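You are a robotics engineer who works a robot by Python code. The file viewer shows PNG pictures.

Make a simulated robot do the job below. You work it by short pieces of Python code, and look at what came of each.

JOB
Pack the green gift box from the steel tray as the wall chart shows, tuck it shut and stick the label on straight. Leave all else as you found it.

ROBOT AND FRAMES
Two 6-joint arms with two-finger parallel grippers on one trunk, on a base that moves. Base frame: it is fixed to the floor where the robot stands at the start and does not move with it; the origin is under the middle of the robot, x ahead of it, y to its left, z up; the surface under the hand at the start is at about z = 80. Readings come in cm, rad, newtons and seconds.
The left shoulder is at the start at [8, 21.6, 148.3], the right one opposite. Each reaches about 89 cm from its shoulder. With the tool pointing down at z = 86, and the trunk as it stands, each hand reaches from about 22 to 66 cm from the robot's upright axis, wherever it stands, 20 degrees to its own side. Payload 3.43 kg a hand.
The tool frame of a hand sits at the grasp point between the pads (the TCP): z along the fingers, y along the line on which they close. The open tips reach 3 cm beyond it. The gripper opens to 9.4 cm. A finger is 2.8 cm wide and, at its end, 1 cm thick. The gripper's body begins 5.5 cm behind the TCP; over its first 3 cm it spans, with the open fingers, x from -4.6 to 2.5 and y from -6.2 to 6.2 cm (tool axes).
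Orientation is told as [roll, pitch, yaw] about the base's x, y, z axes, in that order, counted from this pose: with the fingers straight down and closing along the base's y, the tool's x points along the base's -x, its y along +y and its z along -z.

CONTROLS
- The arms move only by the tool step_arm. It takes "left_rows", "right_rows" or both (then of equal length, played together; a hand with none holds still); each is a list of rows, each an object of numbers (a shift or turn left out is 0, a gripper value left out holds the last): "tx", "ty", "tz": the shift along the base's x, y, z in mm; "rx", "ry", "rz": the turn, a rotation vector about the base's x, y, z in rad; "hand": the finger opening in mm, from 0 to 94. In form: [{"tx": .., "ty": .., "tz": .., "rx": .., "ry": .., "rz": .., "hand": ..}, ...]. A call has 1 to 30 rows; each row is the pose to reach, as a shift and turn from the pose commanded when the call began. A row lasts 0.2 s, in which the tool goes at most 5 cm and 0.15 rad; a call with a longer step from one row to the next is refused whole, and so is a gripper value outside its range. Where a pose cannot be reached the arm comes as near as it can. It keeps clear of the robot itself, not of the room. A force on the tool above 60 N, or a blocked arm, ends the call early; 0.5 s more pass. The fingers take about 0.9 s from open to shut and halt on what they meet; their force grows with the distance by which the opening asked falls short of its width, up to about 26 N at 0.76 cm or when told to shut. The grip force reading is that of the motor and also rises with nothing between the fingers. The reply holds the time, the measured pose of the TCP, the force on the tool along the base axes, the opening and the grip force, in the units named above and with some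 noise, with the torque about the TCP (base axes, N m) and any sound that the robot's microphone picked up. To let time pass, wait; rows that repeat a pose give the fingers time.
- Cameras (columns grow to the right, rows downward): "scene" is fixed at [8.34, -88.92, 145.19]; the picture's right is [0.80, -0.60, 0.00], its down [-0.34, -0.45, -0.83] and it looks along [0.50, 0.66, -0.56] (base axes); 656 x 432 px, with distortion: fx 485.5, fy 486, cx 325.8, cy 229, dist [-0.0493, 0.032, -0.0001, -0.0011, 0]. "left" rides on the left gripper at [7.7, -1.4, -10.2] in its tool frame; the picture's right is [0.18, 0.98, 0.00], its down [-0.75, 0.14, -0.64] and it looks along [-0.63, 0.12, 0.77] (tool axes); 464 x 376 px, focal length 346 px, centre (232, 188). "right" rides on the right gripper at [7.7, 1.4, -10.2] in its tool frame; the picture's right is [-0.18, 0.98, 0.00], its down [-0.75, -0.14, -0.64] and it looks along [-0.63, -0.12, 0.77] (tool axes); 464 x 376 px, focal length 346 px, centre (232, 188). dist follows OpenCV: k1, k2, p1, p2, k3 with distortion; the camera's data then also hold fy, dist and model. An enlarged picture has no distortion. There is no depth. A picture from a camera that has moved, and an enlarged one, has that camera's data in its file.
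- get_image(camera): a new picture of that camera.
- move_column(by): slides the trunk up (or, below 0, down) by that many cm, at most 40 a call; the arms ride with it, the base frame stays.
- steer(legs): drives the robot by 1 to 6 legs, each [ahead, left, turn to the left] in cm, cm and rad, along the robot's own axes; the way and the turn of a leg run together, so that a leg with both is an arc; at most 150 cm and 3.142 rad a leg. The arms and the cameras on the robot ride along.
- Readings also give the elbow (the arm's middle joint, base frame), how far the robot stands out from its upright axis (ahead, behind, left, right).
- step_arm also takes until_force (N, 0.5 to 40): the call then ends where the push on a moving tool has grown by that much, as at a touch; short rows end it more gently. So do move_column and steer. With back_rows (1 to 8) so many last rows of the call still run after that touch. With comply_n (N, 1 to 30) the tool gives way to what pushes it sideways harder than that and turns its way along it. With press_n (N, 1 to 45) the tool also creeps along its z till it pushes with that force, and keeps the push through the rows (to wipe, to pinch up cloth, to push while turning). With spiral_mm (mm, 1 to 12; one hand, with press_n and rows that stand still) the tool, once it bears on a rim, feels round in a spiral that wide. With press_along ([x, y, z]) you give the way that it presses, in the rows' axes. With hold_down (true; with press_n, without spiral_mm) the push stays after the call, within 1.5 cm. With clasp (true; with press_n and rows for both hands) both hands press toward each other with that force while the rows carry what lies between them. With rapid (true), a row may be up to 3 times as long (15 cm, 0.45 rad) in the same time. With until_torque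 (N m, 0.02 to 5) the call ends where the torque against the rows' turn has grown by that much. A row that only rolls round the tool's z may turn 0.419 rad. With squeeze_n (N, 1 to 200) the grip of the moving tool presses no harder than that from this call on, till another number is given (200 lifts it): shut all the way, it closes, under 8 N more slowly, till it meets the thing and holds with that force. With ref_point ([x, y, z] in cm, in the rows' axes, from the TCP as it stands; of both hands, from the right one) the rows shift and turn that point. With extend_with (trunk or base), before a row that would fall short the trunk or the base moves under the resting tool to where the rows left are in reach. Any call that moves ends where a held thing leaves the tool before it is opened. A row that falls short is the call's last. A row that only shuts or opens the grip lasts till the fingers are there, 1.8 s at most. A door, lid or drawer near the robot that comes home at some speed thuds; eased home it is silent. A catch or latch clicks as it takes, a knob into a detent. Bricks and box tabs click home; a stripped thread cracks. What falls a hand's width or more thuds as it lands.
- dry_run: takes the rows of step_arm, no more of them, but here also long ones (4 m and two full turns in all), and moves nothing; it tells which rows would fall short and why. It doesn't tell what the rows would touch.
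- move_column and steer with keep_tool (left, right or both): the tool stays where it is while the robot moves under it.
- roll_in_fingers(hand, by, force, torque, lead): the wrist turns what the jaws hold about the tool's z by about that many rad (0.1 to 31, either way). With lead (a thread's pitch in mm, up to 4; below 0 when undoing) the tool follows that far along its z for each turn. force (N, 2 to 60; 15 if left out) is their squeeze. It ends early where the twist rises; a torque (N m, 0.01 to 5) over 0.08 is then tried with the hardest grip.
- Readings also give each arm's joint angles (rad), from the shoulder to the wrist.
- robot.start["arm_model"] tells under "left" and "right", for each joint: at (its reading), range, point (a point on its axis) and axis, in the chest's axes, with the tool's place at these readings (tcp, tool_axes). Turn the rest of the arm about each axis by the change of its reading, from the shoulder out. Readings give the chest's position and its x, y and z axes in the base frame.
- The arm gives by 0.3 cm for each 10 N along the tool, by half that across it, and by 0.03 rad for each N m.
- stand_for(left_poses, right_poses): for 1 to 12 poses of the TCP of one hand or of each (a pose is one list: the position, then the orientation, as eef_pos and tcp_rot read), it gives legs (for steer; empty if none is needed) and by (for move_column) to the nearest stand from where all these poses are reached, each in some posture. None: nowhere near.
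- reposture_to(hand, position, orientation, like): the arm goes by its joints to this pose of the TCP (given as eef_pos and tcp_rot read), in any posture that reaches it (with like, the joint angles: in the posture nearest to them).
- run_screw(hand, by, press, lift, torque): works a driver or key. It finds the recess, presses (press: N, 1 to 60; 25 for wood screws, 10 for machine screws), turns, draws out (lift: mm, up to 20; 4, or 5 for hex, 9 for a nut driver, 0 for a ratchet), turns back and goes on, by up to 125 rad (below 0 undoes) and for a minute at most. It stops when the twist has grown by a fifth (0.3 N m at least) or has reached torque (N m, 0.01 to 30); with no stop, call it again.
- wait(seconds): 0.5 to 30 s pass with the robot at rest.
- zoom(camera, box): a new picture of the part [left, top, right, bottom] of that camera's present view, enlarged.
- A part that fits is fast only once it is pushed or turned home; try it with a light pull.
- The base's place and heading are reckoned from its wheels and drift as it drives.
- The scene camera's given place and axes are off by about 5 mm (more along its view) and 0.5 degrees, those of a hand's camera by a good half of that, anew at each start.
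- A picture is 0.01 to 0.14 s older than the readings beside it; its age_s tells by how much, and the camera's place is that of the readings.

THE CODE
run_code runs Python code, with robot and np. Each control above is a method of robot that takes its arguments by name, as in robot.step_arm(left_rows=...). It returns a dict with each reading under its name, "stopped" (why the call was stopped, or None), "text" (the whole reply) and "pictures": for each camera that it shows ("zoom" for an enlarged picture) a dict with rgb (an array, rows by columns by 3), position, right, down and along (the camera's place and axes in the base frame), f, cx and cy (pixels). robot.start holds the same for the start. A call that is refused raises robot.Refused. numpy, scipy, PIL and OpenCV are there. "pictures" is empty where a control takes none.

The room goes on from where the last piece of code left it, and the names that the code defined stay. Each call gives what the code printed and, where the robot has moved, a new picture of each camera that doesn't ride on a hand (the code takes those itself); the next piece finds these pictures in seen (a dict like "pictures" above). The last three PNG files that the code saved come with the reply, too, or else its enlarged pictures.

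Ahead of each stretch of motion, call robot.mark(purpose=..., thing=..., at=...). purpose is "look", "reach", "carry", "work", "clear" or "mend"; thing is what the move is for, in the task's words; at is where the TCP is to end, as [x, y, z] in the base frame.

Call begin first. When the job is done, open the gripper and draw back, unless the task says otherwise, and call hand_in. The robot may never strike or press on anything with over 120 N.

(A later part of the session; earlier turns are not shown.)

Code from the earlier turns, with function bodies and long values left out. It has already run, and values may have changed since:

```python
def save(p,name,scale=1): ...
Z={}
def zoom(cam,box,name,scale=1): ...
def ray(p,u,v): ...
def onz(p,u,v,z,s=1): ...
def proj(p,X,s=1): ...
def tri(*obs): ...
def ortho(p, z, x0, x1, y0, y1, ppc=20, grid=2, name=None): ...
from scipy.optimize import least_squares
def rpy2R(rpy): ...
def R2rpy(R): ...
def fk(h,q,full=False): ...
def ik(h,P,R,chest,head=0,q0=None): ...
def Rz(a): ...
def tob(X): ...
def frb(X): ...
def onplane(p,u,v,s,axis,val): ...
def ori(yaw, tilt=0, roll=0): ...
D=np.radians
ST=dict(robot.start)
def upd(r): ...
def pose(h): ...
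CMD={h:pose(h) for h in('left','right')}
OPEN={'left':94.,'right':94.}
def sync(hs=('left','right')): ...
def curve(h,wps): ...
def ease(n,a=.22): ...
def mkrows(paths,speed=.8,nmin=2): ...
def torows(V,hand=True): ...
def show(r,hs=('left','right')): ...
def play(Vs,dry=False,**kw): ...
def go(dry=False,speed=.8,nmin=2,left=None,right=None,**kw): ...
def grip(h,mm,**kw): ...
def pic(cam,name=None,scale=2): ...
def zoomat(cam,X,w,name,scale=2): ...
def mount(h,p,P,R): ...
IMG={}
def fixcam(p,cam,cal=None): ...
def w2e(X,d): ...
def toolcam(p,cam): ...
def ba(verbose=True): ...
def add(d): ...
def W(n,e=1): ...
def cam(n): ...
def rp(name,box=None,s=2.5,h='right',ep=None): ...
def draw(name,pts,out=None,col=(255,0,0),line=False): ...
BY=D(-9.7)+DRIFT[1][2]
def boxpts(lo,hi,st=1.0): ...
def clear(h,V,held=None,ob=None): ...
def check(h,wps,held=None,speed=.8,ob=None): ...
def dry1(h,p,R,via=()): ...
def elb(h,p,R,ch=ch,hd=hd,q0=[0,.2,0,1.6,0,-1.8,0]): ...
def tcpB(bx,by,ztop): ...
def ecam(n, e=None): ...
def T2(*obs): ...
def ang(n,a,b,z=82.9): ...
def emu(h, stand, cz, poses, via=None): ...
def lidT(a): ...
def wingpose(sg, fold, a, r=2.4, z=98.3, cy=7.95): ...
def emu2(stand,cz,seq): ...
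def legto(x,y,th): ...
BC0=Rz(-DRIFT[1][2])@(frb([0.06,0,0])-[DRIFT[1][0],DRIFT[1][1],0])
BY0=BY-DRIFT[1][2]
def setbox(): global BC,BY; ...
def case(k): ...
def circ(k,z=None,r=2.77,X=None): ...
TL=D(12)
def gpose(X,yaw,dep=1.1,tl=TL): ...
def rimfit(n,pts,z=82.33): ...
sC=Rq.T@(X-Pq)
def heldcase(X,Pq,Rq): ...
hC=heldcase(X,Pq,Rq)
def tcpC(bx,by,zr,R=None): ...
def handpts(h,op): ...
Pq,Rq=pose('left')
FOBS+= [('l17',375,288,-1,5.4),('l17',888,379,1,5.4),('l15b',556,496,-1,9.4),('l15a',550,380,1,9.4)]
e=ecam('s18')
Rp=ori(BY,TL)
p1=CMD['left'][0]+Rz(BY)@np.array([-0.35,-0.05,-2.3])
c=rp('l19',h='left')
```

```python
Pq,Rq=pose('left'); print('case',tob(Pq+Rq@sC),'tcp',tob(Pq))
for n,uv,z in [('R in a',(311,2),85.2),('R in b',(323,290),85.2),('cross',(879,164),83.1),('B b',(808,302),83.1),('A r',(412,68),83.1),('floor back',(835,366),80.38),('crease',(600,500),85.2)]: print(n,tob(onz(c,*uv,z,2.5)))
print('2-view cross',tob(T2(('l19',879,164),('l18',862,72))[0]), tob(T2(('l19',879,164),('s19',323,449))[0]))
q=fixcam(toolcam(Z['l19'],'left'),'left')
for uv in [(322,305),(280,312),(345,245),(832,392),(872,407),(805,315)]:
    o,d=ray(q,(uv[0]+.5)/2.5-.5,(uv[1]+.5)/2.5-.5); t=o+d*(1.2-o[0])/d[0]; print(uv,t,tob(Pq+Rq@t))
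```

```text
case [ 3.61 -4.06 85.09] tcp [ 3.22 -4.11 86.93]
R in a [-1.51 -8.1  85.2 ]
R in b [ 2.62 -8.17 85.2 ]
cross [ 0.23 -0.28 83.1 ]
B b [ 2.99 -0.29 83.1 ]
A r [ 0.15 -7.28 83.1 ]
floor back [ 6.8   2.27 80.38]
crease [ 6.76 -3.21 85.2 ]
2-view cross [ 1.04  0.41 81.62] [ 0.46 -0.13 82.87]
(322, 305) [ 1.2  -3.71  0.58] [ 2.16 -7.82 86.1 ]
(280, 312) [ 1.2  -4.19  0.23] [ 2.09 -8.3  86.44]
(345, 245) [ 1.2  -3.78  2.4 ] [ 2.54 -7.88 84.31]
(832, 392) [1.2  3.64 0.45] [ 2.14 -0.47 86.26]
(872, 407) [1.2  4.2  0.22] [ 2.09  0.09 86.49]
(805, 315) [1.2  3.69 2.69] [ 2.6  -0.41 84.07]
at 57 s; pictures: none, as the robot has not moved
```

```python
def lowercase(sgn,total,inw=.22,first=1.0,dx=0):
    # sgn: direction of the box middle along the box's y
    rows=[(0,0,-first/2),(dx,0.03,-first),(dx,inw,-first-.15)]+[(dx,inw,-first-.15-(total-first-.15)*t) for t in np.linspace(0,1,7)[1:]]
    V=np.array([np.r_[Rz(BY)@np.array([a,b*sgn,z]),0,0,0,OPEN['left']] for a,b,z in rows]); end=CMD['left'][0]+V[-1,:3]; R=CMD['left'][1]
    r=robot.step_arm(left_rows=torows(V,False),until_force=2.5); upd(r)
    CMD['left']=(np.r_[end[:2],ST['left_eef_pos'][2] if r['stopped'] else end[2]],R); show(r,['left']); print('tcp',tob(pose('left')[0]))
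lowercase(+1,2.9)
c=rp('l20',h='left'); p=zoom('scene',[285,300,385,367],'s20',2); IMG['s20']=('scene',0,2)
```

```text
t 58.7 stopped: stopped in row 6 (left hand): the force on the tool changed by as much as was asked; the commanded pose now lies on the row's line, as far along as the tool got
  left pos [ 44.36 -43.74  85.5 ] rpy [  0.2 -12.   -9.5] err [0.13 0.05 0.  ] F [0.9, -1.0, -0.2] T [-0.02, 0.02, 0.01] open 5.4 grip 5.1
  chest [7.23, -23.7, 140.03] {"left joints allow a turn about the tool's z of": [3.84, -1.92], 'stops so far': 1, 'stopped in row 6 (left hand)': "the force on the tool changed by as much as was asked; the commanded pose now lies on the row's line, as far along as the tool got"}
tcp [ 3.26 -3.84 85.5 ]
at 59 s; pictures: scene, l20.png, s20.png
```

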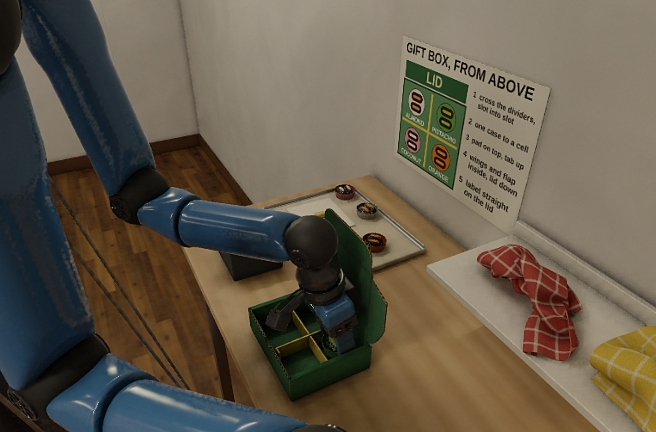

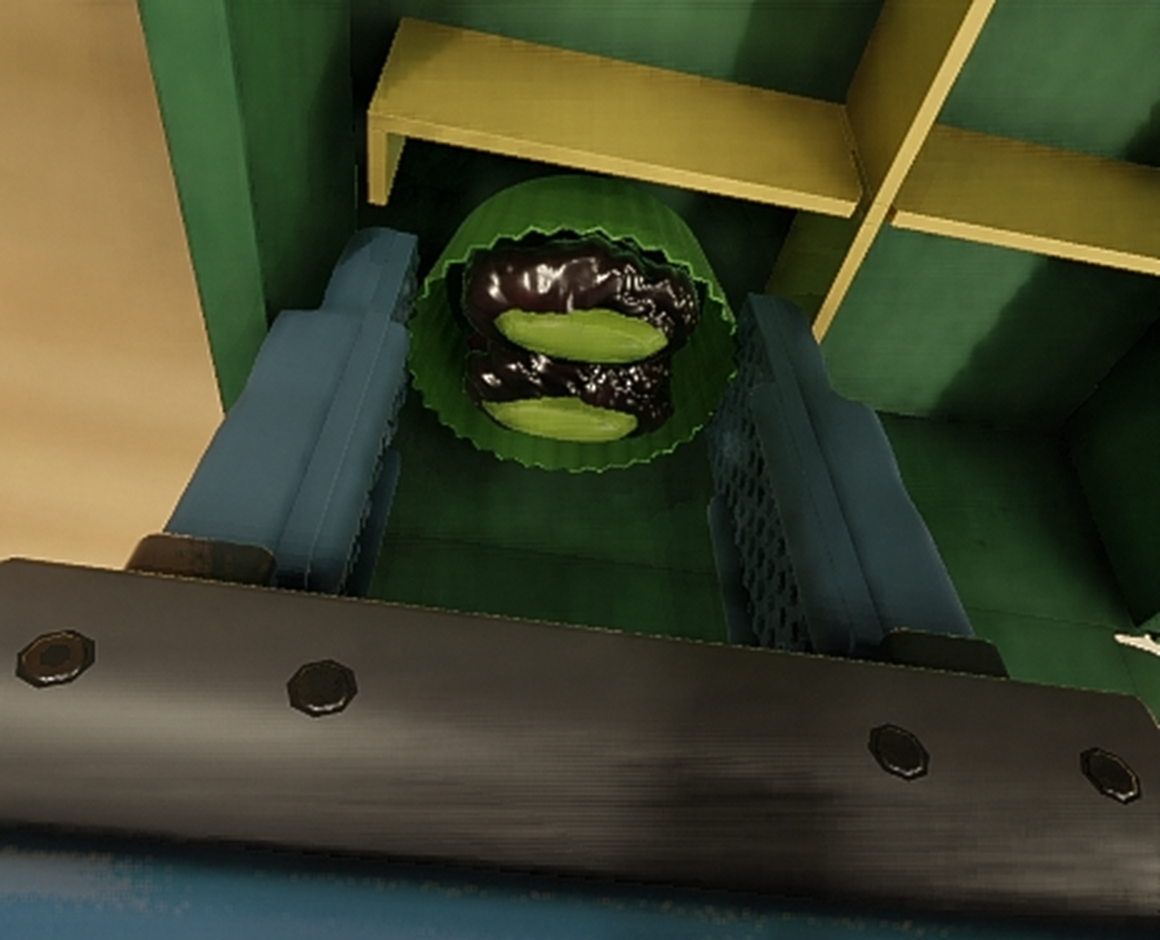

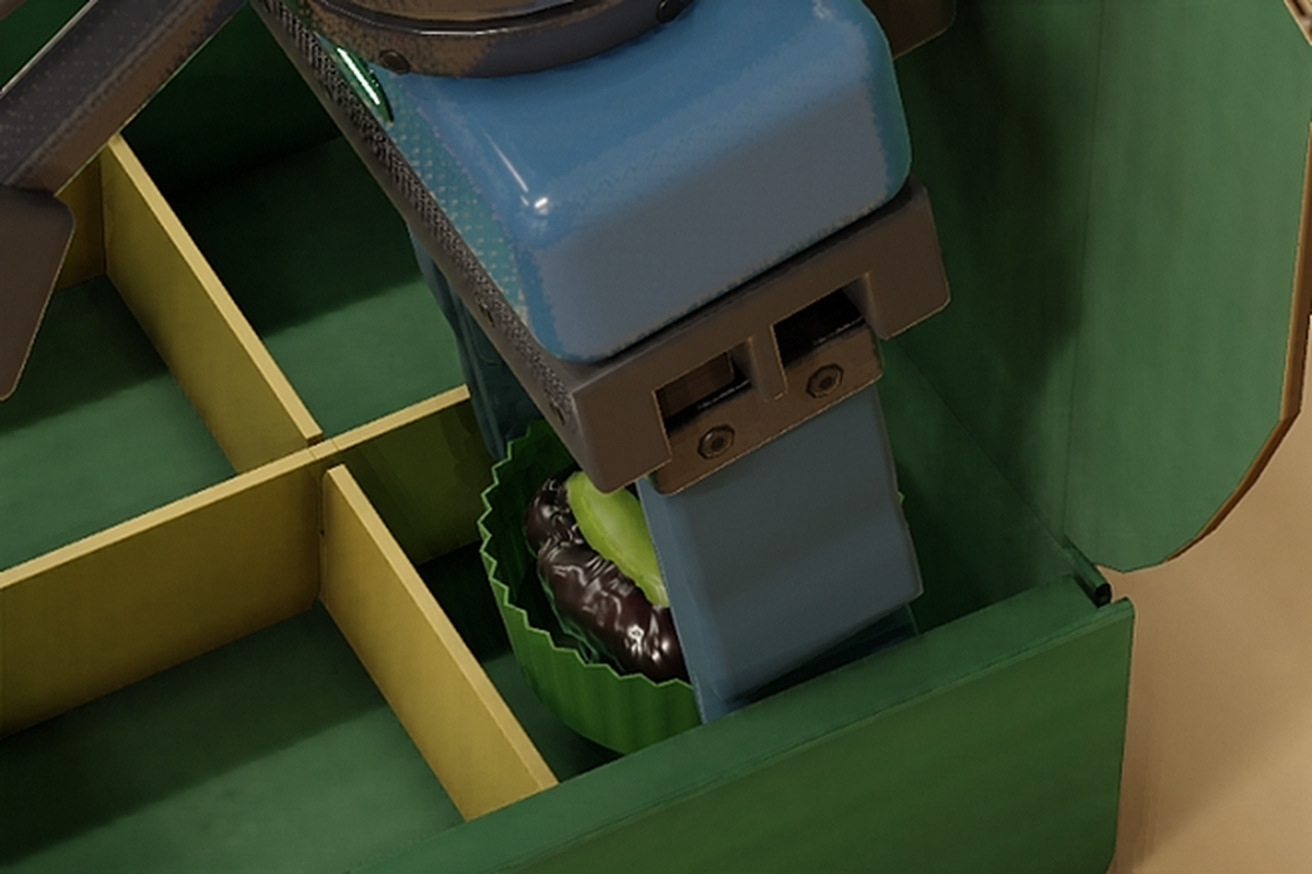

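```python
Pq,Rq=pose('left'); print('case',tob(Pq+Rq@sC),'tcp',tob(Pq))
for n,uv,z in [('R in a',(228,2),85.2),('R in b',(267,322),85.2),('R out',(139,2),85.2),('cross',(874,214),83.1),('B b',(820,335),83.1),('B a',(984,2),83.1),('A r',(368,114),83.1)]: print(n,tob(onz(c,*uv,z,2.5)))
for t in ([1.2,-4.19,.23],[-1.2,-4.19,.23],[1.2,3.7,2],[-1.2,3.7,2]): print(tob(Pq+Rq@t))
rp('l20z',[70,70,170,151],h='left')
```

```text
case [ 3.66 -3.79 83.66] tcp [ 3.26 -3.84 85.5 ]
R in a [-1.94 -8.27 85.2 ]
R in b [ 2.14 -8.31 85.2 ]
R out [-1.78 -9.11 85.2 ]
cross [ 0.29 -0.39 83.1 ]
B b [ 2.59 -0.22 83.1 ]
B a [-2.6  -0.43 83.1 ]
A r [ 0.22 -7.38 83.1 ]
[ 2.13 -8.03 85.01]
[ 4.48 -8.03 85.51]
[ 2.51 -0.13 83.31]
[ 4.85 -0.14 83.81]
at 59 s; pictures: l20z.png
```

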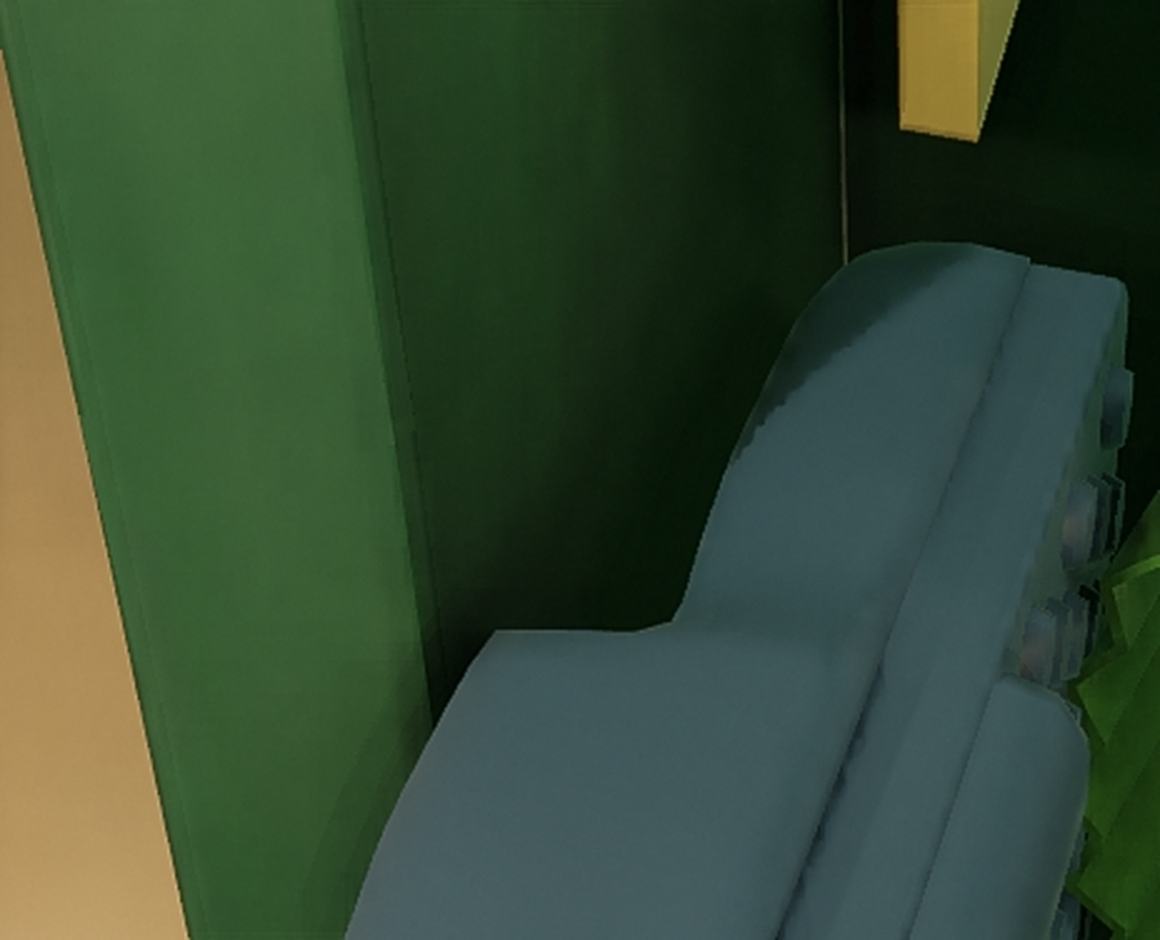

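```python
def down(h,dz,n=7,f=2.5,dxy=(0,0)):
    V=np.array([np.r_[dxy[0]*t,dxy[1]*t,-dz*t,0,0,0,0] for t in np.linspace(0,1,n+1)[1:]]); end=CMD[h][0]+V[-1,:3]; R=CMD[h][1]
    r=upd(robot.step_arm(**{h+'_rows':torows(V,False)},until_force=f))
    CMD[h]=(np.r_[end[:2],ST[h+'_eef_pos'][2] if r['stopped'] else end[2]],R); show(r,[h]); print('tcp',tob(pose(h)[0])); return r
down('left',1.45,f=3)
c=rp('l21',h='left'); p=zoom('scene',[255,285,385,372],'s21',2); IMG['s21']=('scene',0,2)
```

```text
t 60.5 stopped: None
  left pos [ 44.24 -43.67  84.18] rpy [  0.2 -12.   -9.5] err [0.01 0.12 0.13] F [0.1, 0.5, 0.3] T [-0.02, 0.02, 0.02] open 5.4 grip 5.3
  chest [7.21, -23.67, 140.03] {"left joints allow a turn about the tool's z of": [3.84, -1.92], 'stops so far': 1}
tcp [ 3.13 -3.79 84.18]
at 60 s; pictures: scene, l21.png, s21.png
```

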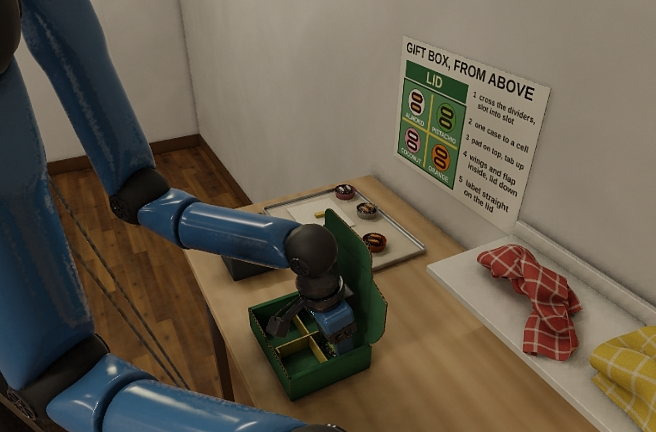

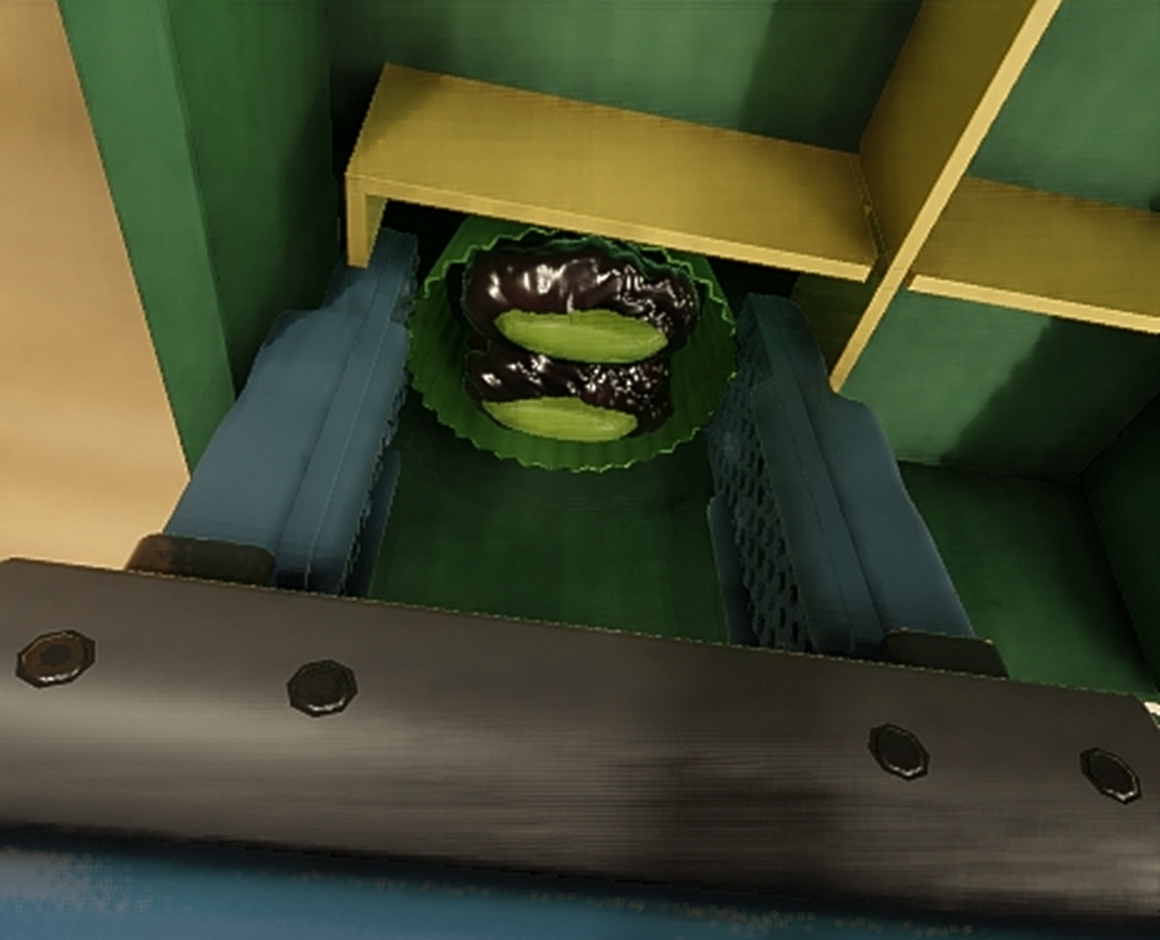

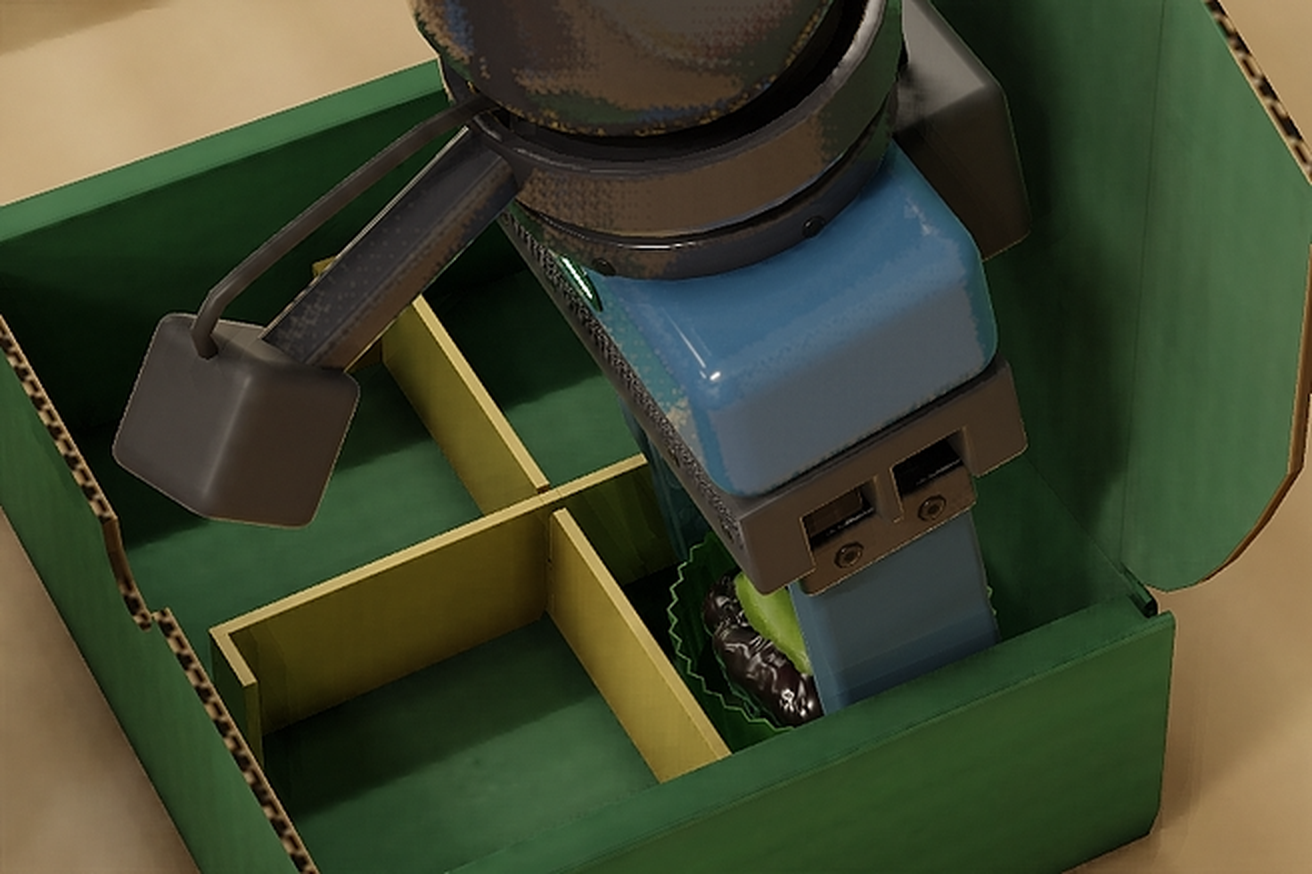

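```python
robot.mark(purpose='clear',thing='pistachio case',at=list(frb([2,-1.5,90.3])))
OPEN['left']=54
grip('left',57.8)
p0=CMD['left'][0]
go(left=[(p0+[0,0,2.2],Rp),(p0+Rz(BY)@[-.3,.1,4.6],Rp),(frb([2,-1.5,90.3]),Rp)],speed=.45)
c=rp('l22',h='left'); p=zoom('scene',[240,265,380,402],'s22',2); IMG['s22']=('scene',0,2)
```

```text
t 61.0 stopped: None
  left pos [ 44.24 -43.68  84.15] rpy [  0.2 -12.   -9.5] err [0.01 0.11 0.1 ] F [0.0, 0.7, 0.3] T [-0.02, -0.01, 0.04] open 5.77 grip 0.0
  chest [7.21, -23.67, 140.03] {'left_mean force': [-0.07, -0.24, 0.04], 'right_mean force': [0.0, -0.13, -0.09], "left joints allow a turn about the tool's z of": [3.84, -1.92], 'stops so far': 1}
t 62.2 stopped: None
  left pos [ 43.53 -41.27  90.34] rpy [  0.1 -12.   -9.5] err [ 0.03 -0.05  0.04] F [0.3, 0.0, -0.1] T [0.01, -0.02, -0.03] open 5.77 grip 0.1
  chest [6.96, -23.67, 139.95] {"left joints allow a turn about the tool's z of": [3.84, -2.094], 'stops so far': 1}
at 62 s; pictures: scene, l22.png, s22.png
```

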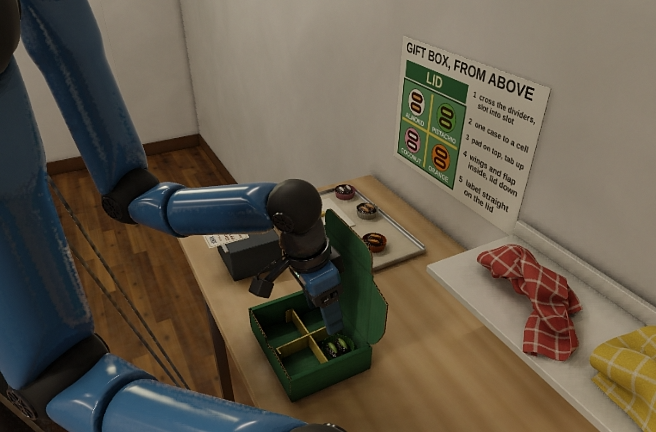

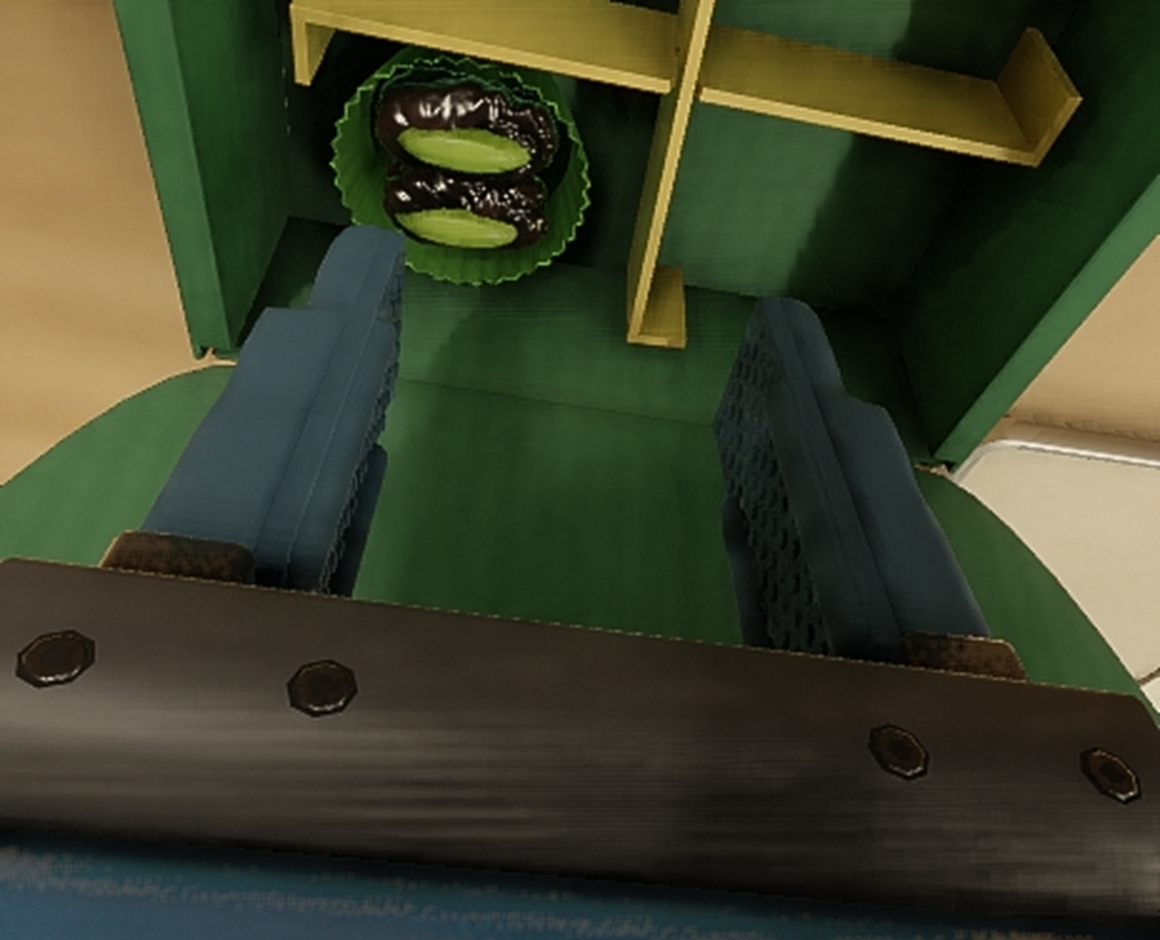

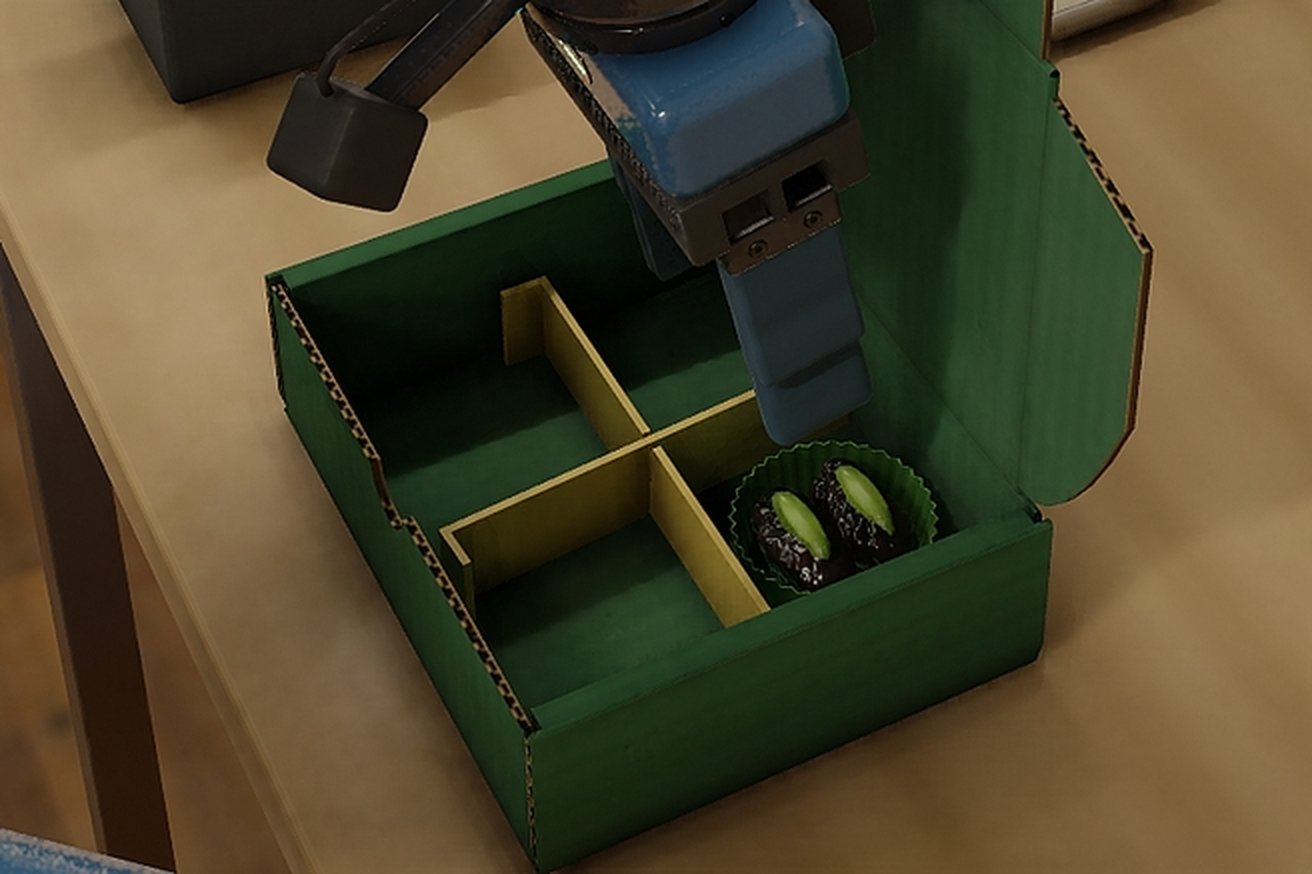

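```python
REF={'FRtop':(523,727,85.2),'FLtop':(259,266,85.2),'BRtop':(1041,516,85.2),'BRbot':(1030,650,80.15),'FRbot':(531,864,80.15)}
BC00,BY00=BC0.copy(),BY0
def boxfit(n,obs):
    global BC0,BY0
    A=np.array([onz(ecam('bx2',0),*REF[k],2)[:2] for k in obs]); Bq=np.array([onz(ecam(n,0),*obs[k],REF[k][2],IMG[n][2])[:2] for k in obs])
    s=least_squares(lambda x:((A-BC00[:2])@Rz(x[2])[:2,:2].T+BC00[:2]+x[:2]-Bq).ravel(),np.zeros(3))
    BC0=BC00+[s.x[0],s.x[1],0]; BY0=BY00+s.x[2]; print('moved',s.x[:2],np.degrees(s.x[2]).round(2),'res',np.abs(s.fun).max().round(2)); setbox()
boxfit('s22',{'FRtop':(531,738),'FLtop':(266,276),'BRtop':(1052,524),'BRbot':(1040,658)})
for n,uv,z in [('R in a',(170,2),85.2),('R in b',(229,345),85.2),('L in a',(1158,178),85.2),('L in b',(932,455),85.2),('cross',(685,90),83.1),('B a',(706,2),83.1),('B back',(633,340),83.1),('B foot',(684,346),83.1),('A r',(292,8),83.1),('A l',(1040,165),83.1),('floor back',(720,288),80.38)]: print(n,tob(onz(c,*uv,z,2.5)))
gp,gR=gpose(case('alm')+[-.2,0,0],D(0)); hov=gp-gR[:,2]*3.2; print(gp)
wp=[(frb([1.0,8,91.5]),Rp),(frb([1.2,16,92.6]),Rp,64),([54,-15.5,92.6],ori(D(-6),TL),68),([68,-13.8,90.2],gR),(hov,gR,68)]
Vs=check('left',wp)
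```

```text
moved [-0.01 -0.39] 0.21 res 0.06
box [ 41.76 -39.81   0.  ] -9.211427005601012
R in a [-0.48 -8.01 85.2 ]
R in b [ 6.74 -8.12 85.2 ]
L in a [-0.77  8.18 85.2 ]
L in b [ 6.85  8.1  85.2 ]
cross [ 0.38  0.3  83.1 ]
B a [-1.19  0.23 83.1 ]
B back [ 6.67  0.76 83.1 ]
B foot [ 6.59  2.02 83.1 ]
A r [ 0.29 -6.78 83.1 ]
A l [ 0.48  7.47 83.1 ]
floor back [ 6.83  3.17 80.38]
[ 77.67 -13.53  84.22]
{('finger', 'wallL'): (2.49, 2), ('finger', 'disp'): (1.77, 5), ('body', 'lid'): (1.79, 0), ('body', 'wings'): (2.09, 2)}
15 rows: every row is in reach
at 62 s; pictures: scene
```

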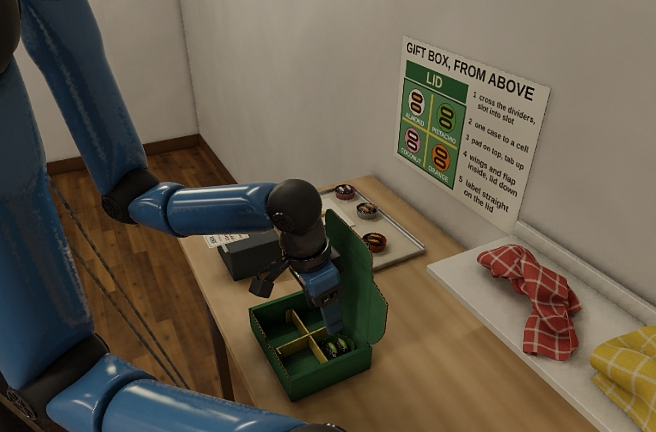

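```python
R3=ori(BY,D(3))
tp=frb([-2.5,0.15,85.1])
robot.mark(purpose='mend',thing='dividers, square them again',at=list(tp))
Vs=mkrows({'left':[(frb([-1.8,0,88.6]),ori(BY,D(5)),20),(tp+[0,0,1.6],R3,16),(tp,R3,16)]},.4,nmin=7); clear('left',Vs['left']); r=play(Vs,dry=True)
if 'every row' in r['text']:
    play(Vs)
    grip('left',2.5,squeeze_n=8)
    c=rp('l23',h='left')
```

```text
{('finger', 'wallF'): (2.8, 6), ('finger', 'divA'): (1.24, 5), ('finger', 'divB'): (0.53, 6), ('body', 'lid'): (2.0, 0)}
7 rows: every row is in reach
t 64.1 stopped: None
  left pos [ 39.29 -39.32  85.19] rpy [ 0.1 -3.  -9.5] err [-0.02 -0.06  0.09] F [-0.3, -0.2, -0.1] T [-0.02, -0.02, 0.0] open 3.94 grip 0.0
  chest [7.14, -23.71, 139.95] {"left joints allow a turn about the tool's z of": [3.84, -1.92], 'stops so far': 1}
t 66.4 stopped: None
  left pos [ 39.3  -39.12  85.21] rpy [ 0.1 -2.9 -9.2] err [-0.01  0.14  0.11] F [1.1, 0.5, 0.0] T [0.01, 0.01, 0.01] open 0.2 grip 2.2
  chest [7.14, -23.71, 139.95] {'left_mean force': [-0.06, -0.01, -0.02], 'right_mean force': [0.05, -0.11, 0.13], "left joints allow a turn about the tool's z of": [3.84, -1.92], 'stops so far': 1}
at 66 s; pictures: scene, l23.png
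```

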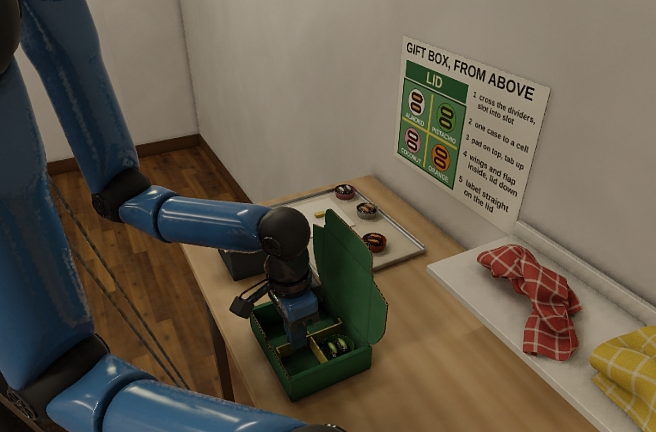

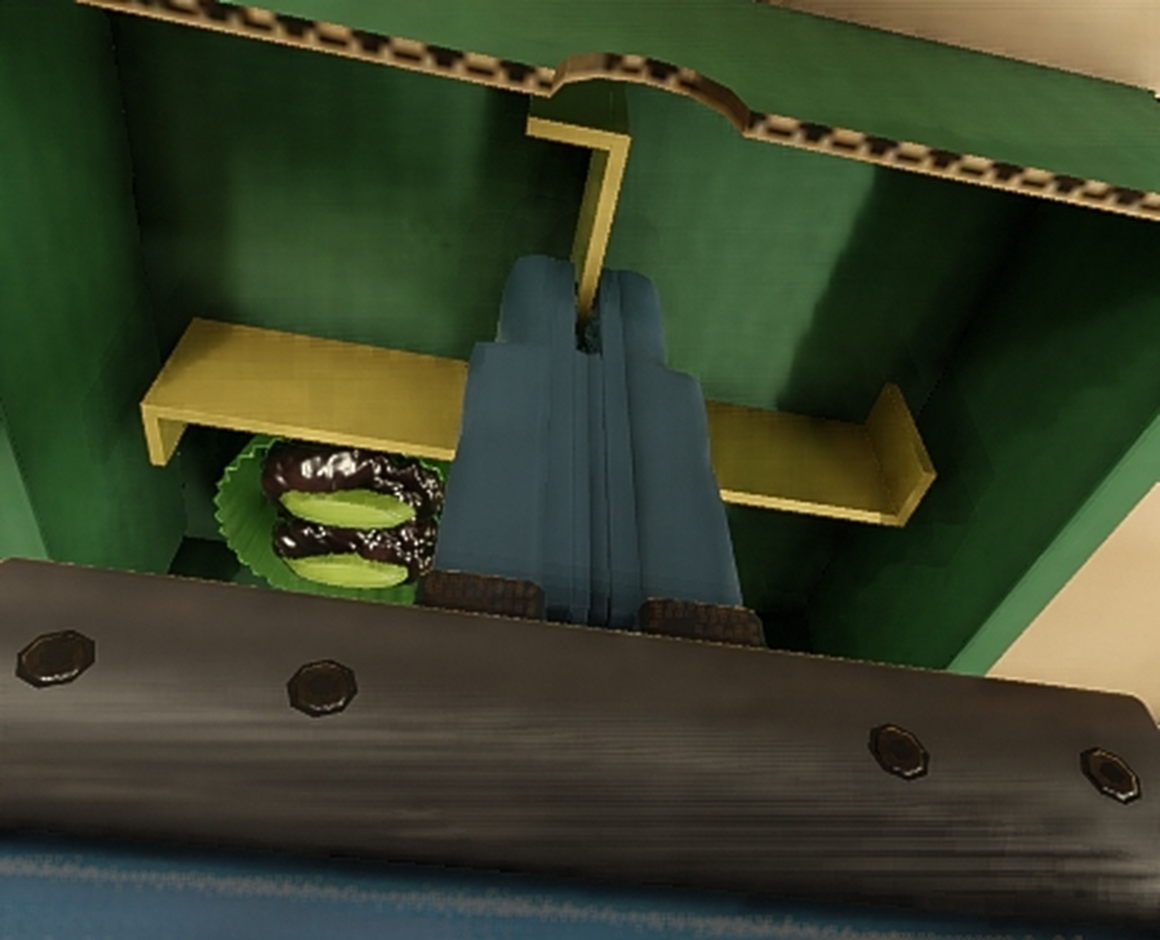

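```python
for n,uv,z in [('R in',(2,405),85.2),('R in b',(48,555),85.2),('L in a',(1158,417),85.2),('L in b',(948,665),85.2),('B a',(616,150),83.1),('B b',(586,315),83.1),('B front',(630,136),83.1),('A r',(140,404),83.1),('A l',(905,526),83.1),('front in',(300,50),85.2),('front in',(1000,190),85.2)]: print(n,tob(onz(c,*uv,z,2.5)))
print(tob(pose('left')[0]))
p=zoom('scene',[255,285,385,372],'s23',2)
```

```text
R in [-1.49 -7.9  85.2 ]
R in b [ 1.79 -7.99 85.2 ]
L in a [-4.45  8.27 85.2 ]
L in b [ 1.77  8.21 85.2 ]
B a [-5.91  0.11 83.1 ]
B b [-3.23  0.22 83.1 ]
B front [-6.13  0.26 83.1 ]
A r [ 0.02 -7.01 83.1 ]
A l [ 0.3   7.25 83.1 ]
front in [-7.16 -3.59 85.2 ]
front in [-7.14  4.35 85.2 ]
[-2.54  0.28 85.21]
at 66 s; pictures: s23.png
```

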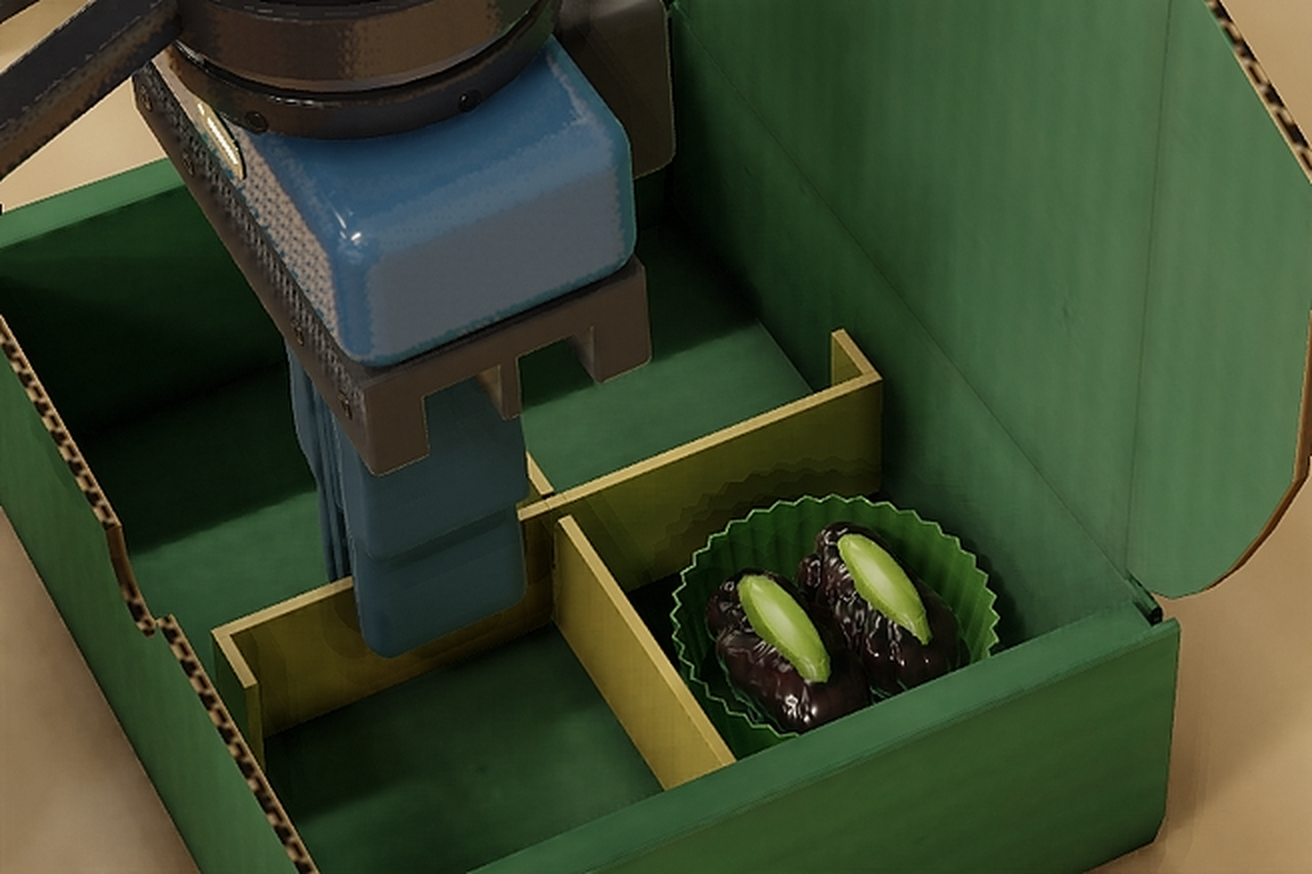

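```python
IMG['s23']=('scene',0,2); e=ecam('s23')
for uv in [(876,377),(550,506),(218,630)]: print(tob(onz(e,*uv,83.1,2)))
e=ecam('s13')
for uv in [(918,422),(597,543),(255,668)]: print('before',tob(onz(e,*uv,83.1,2)))
robot.mark(purpose='reach',thing='almond case',at=list(gp))
grip('left',14,squeeze_n=200)
wp=[(tp+[0,0,2.6],R3,14),(frb([-1.5,4,90.3]),ori(BY,D(6)),30),(frb([0.5,15,92.6]),ori(BY,D(10)),56),([54,-15.5,92.6],ori(D(-6),TL),68),([68,-13.8,90.2],gR),(hov,gR,68)]
Vs=mkrows({'left':wp},.8); clear('left',Vs['left']); r=play(Vs,dry=True)
if 'every row' in r['text']:
    play(Vs); c=rp('l24',[70,0,370,243],h='left'); draw('l24',circ('alm'))
```

```text
[ 6.79 -0.   83.1 ]
[ 0.3  -0.08 83.1 ]
[-5.85  0.   83.1 ]
before [ 6.71  0.19 83.1 ]
before [ 0.39  0.24 83.1 ]
before [-5.93  0.36 83.1 ]
t 67.0 stopped: None
  left pos [ 39.31 -39.13  85.18] rpy [ 0.1 -2.9 -9.2] err [-0.    0.13  0.08] F [-0.4, -0.8, 0.8] T [-0.02, 0.01, -0.02] open 1.42 grip 0.1
  chest [7.14, -23.71, 139.95] {'left_mean force': [-0.09, 0.3, 0.09], 'right_mean force': [0.07, -0.28, -0.37], "left joints allow a turn about the tool's z of": [3.84, -1.92], 'stops so far': 1}
{('finger', 'wallL'): (2.32, 3), ('finger', 'wallF'): (2.84, 0), ('finger', 'disp'): (1.78, 7), ('finger', 'divA'): (1.24, 0), ('finger', 'divB'): (0.43, 0), ('body', 'wings'): (2.55, 5)}
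16 rows: every row is in reach
t 70.7 stopped: None
  left pos [ 77.12 -13.51  87.36] rpy [ -0.1 -11.8   0.1] err [0.12 0.02 0.01] F [0.2, -0.3, -0.6] T [0.03, -0.01, -0.03] open 6.75 grip 0.0
  chest [7.17, -23.71, 139.95] {"left joints allow a turn about the tool's z of": [3.142, -2.793], 'stops so far': 1}
at 71 s; pictures: scene, l24.png
```

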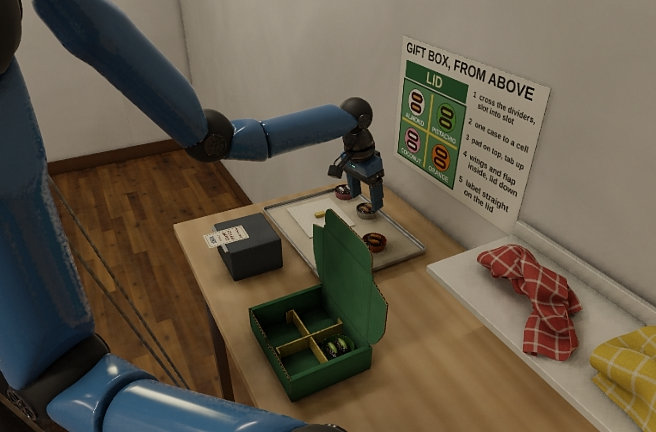

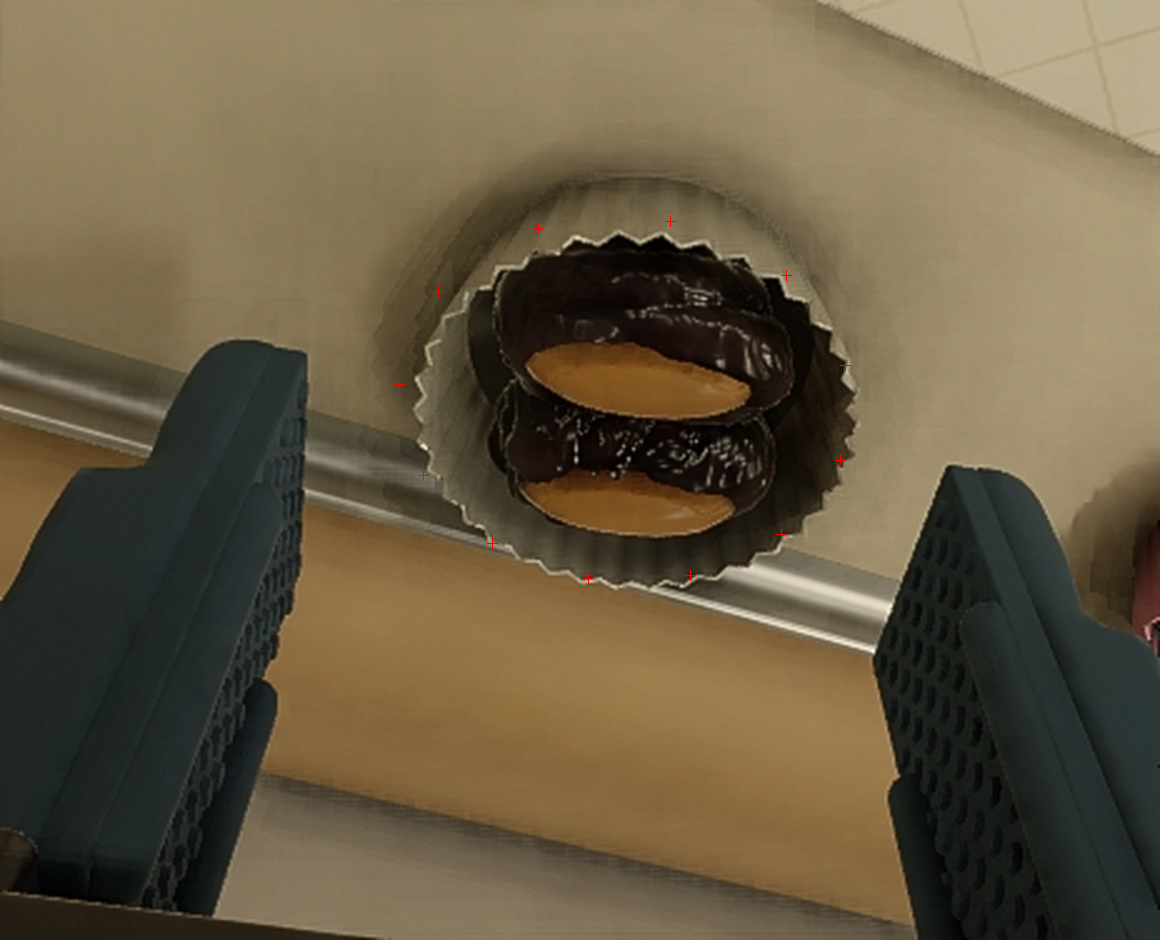

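```python
X=rimfit('l24',[(414,410),(425,348),(495,270),(621,233),(745,257),(828,326),(857,420),(835,485),(755,560),(652,588),(545,570),(462,520)]); print(X-case('alm'))
def pickcase(X,yaw,name,tl=TL):
    global sC,hC,gp,gR
    gp,gR=gpose(X,yaw,.85,tl)
    go(left=[(gp-gR[:,2]*1.6,gR,62),(gp,gR,62)],speed=.4,nmin=4,squeeze_n=200)
    grip('left',0,squeeze_n=5)
    Pq,Rq=pose('left'); sC=np.array([0,0,2.15]); hC=heldcase(Pq+Rq@sC,Pq,Rq)
    c=rp(name,[70,20,370,263],h='left'); draw(name,circ(None,r=2.7,X=Pq+Rq@sC)); return c
c=pickcase(X,D(0),'l25')
```

```text
rim [ 78.41 -13.39   2.74]
[ 0.15  0.14 -0.04]
t 71.8 stopped: None
  left pos [ 78.21 -13.41  84.63] rpy [  0.1 -11.9   0.2] err [ 0.25 -0.02  0.2 ] F [-0.3, 0.1, -0.2] T [0.01, -0.02, 0.0] open 6.18 grip 0.0
  chest [7.18, -23.71, 139.95] {"left joints allow a turn about the tool's z of": [3.142, -2.793], 'stops so far': 1}
t 73.8 stopped: None
  left pos [ 78.21 -13.38  84.6 ] rpy [  0.1 -11.7   0.2] err [0.25 0.01 0.17] F [0.5, -0.8, 0.2] T [-0.01, 0.04, 0.03] open 5.32 grip 6.0
  chest [7.15, -23.7, 139.95] {'left_mean force': [0.05, 0.0, -0.09], 'right_mean force': [-0.15, -0.15, -0.06], "left joints allow a turn about the tool's z of": [3.142, -2.793], 'stops so far': 1}
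at 74 s; pictures: scene, l25.png
```

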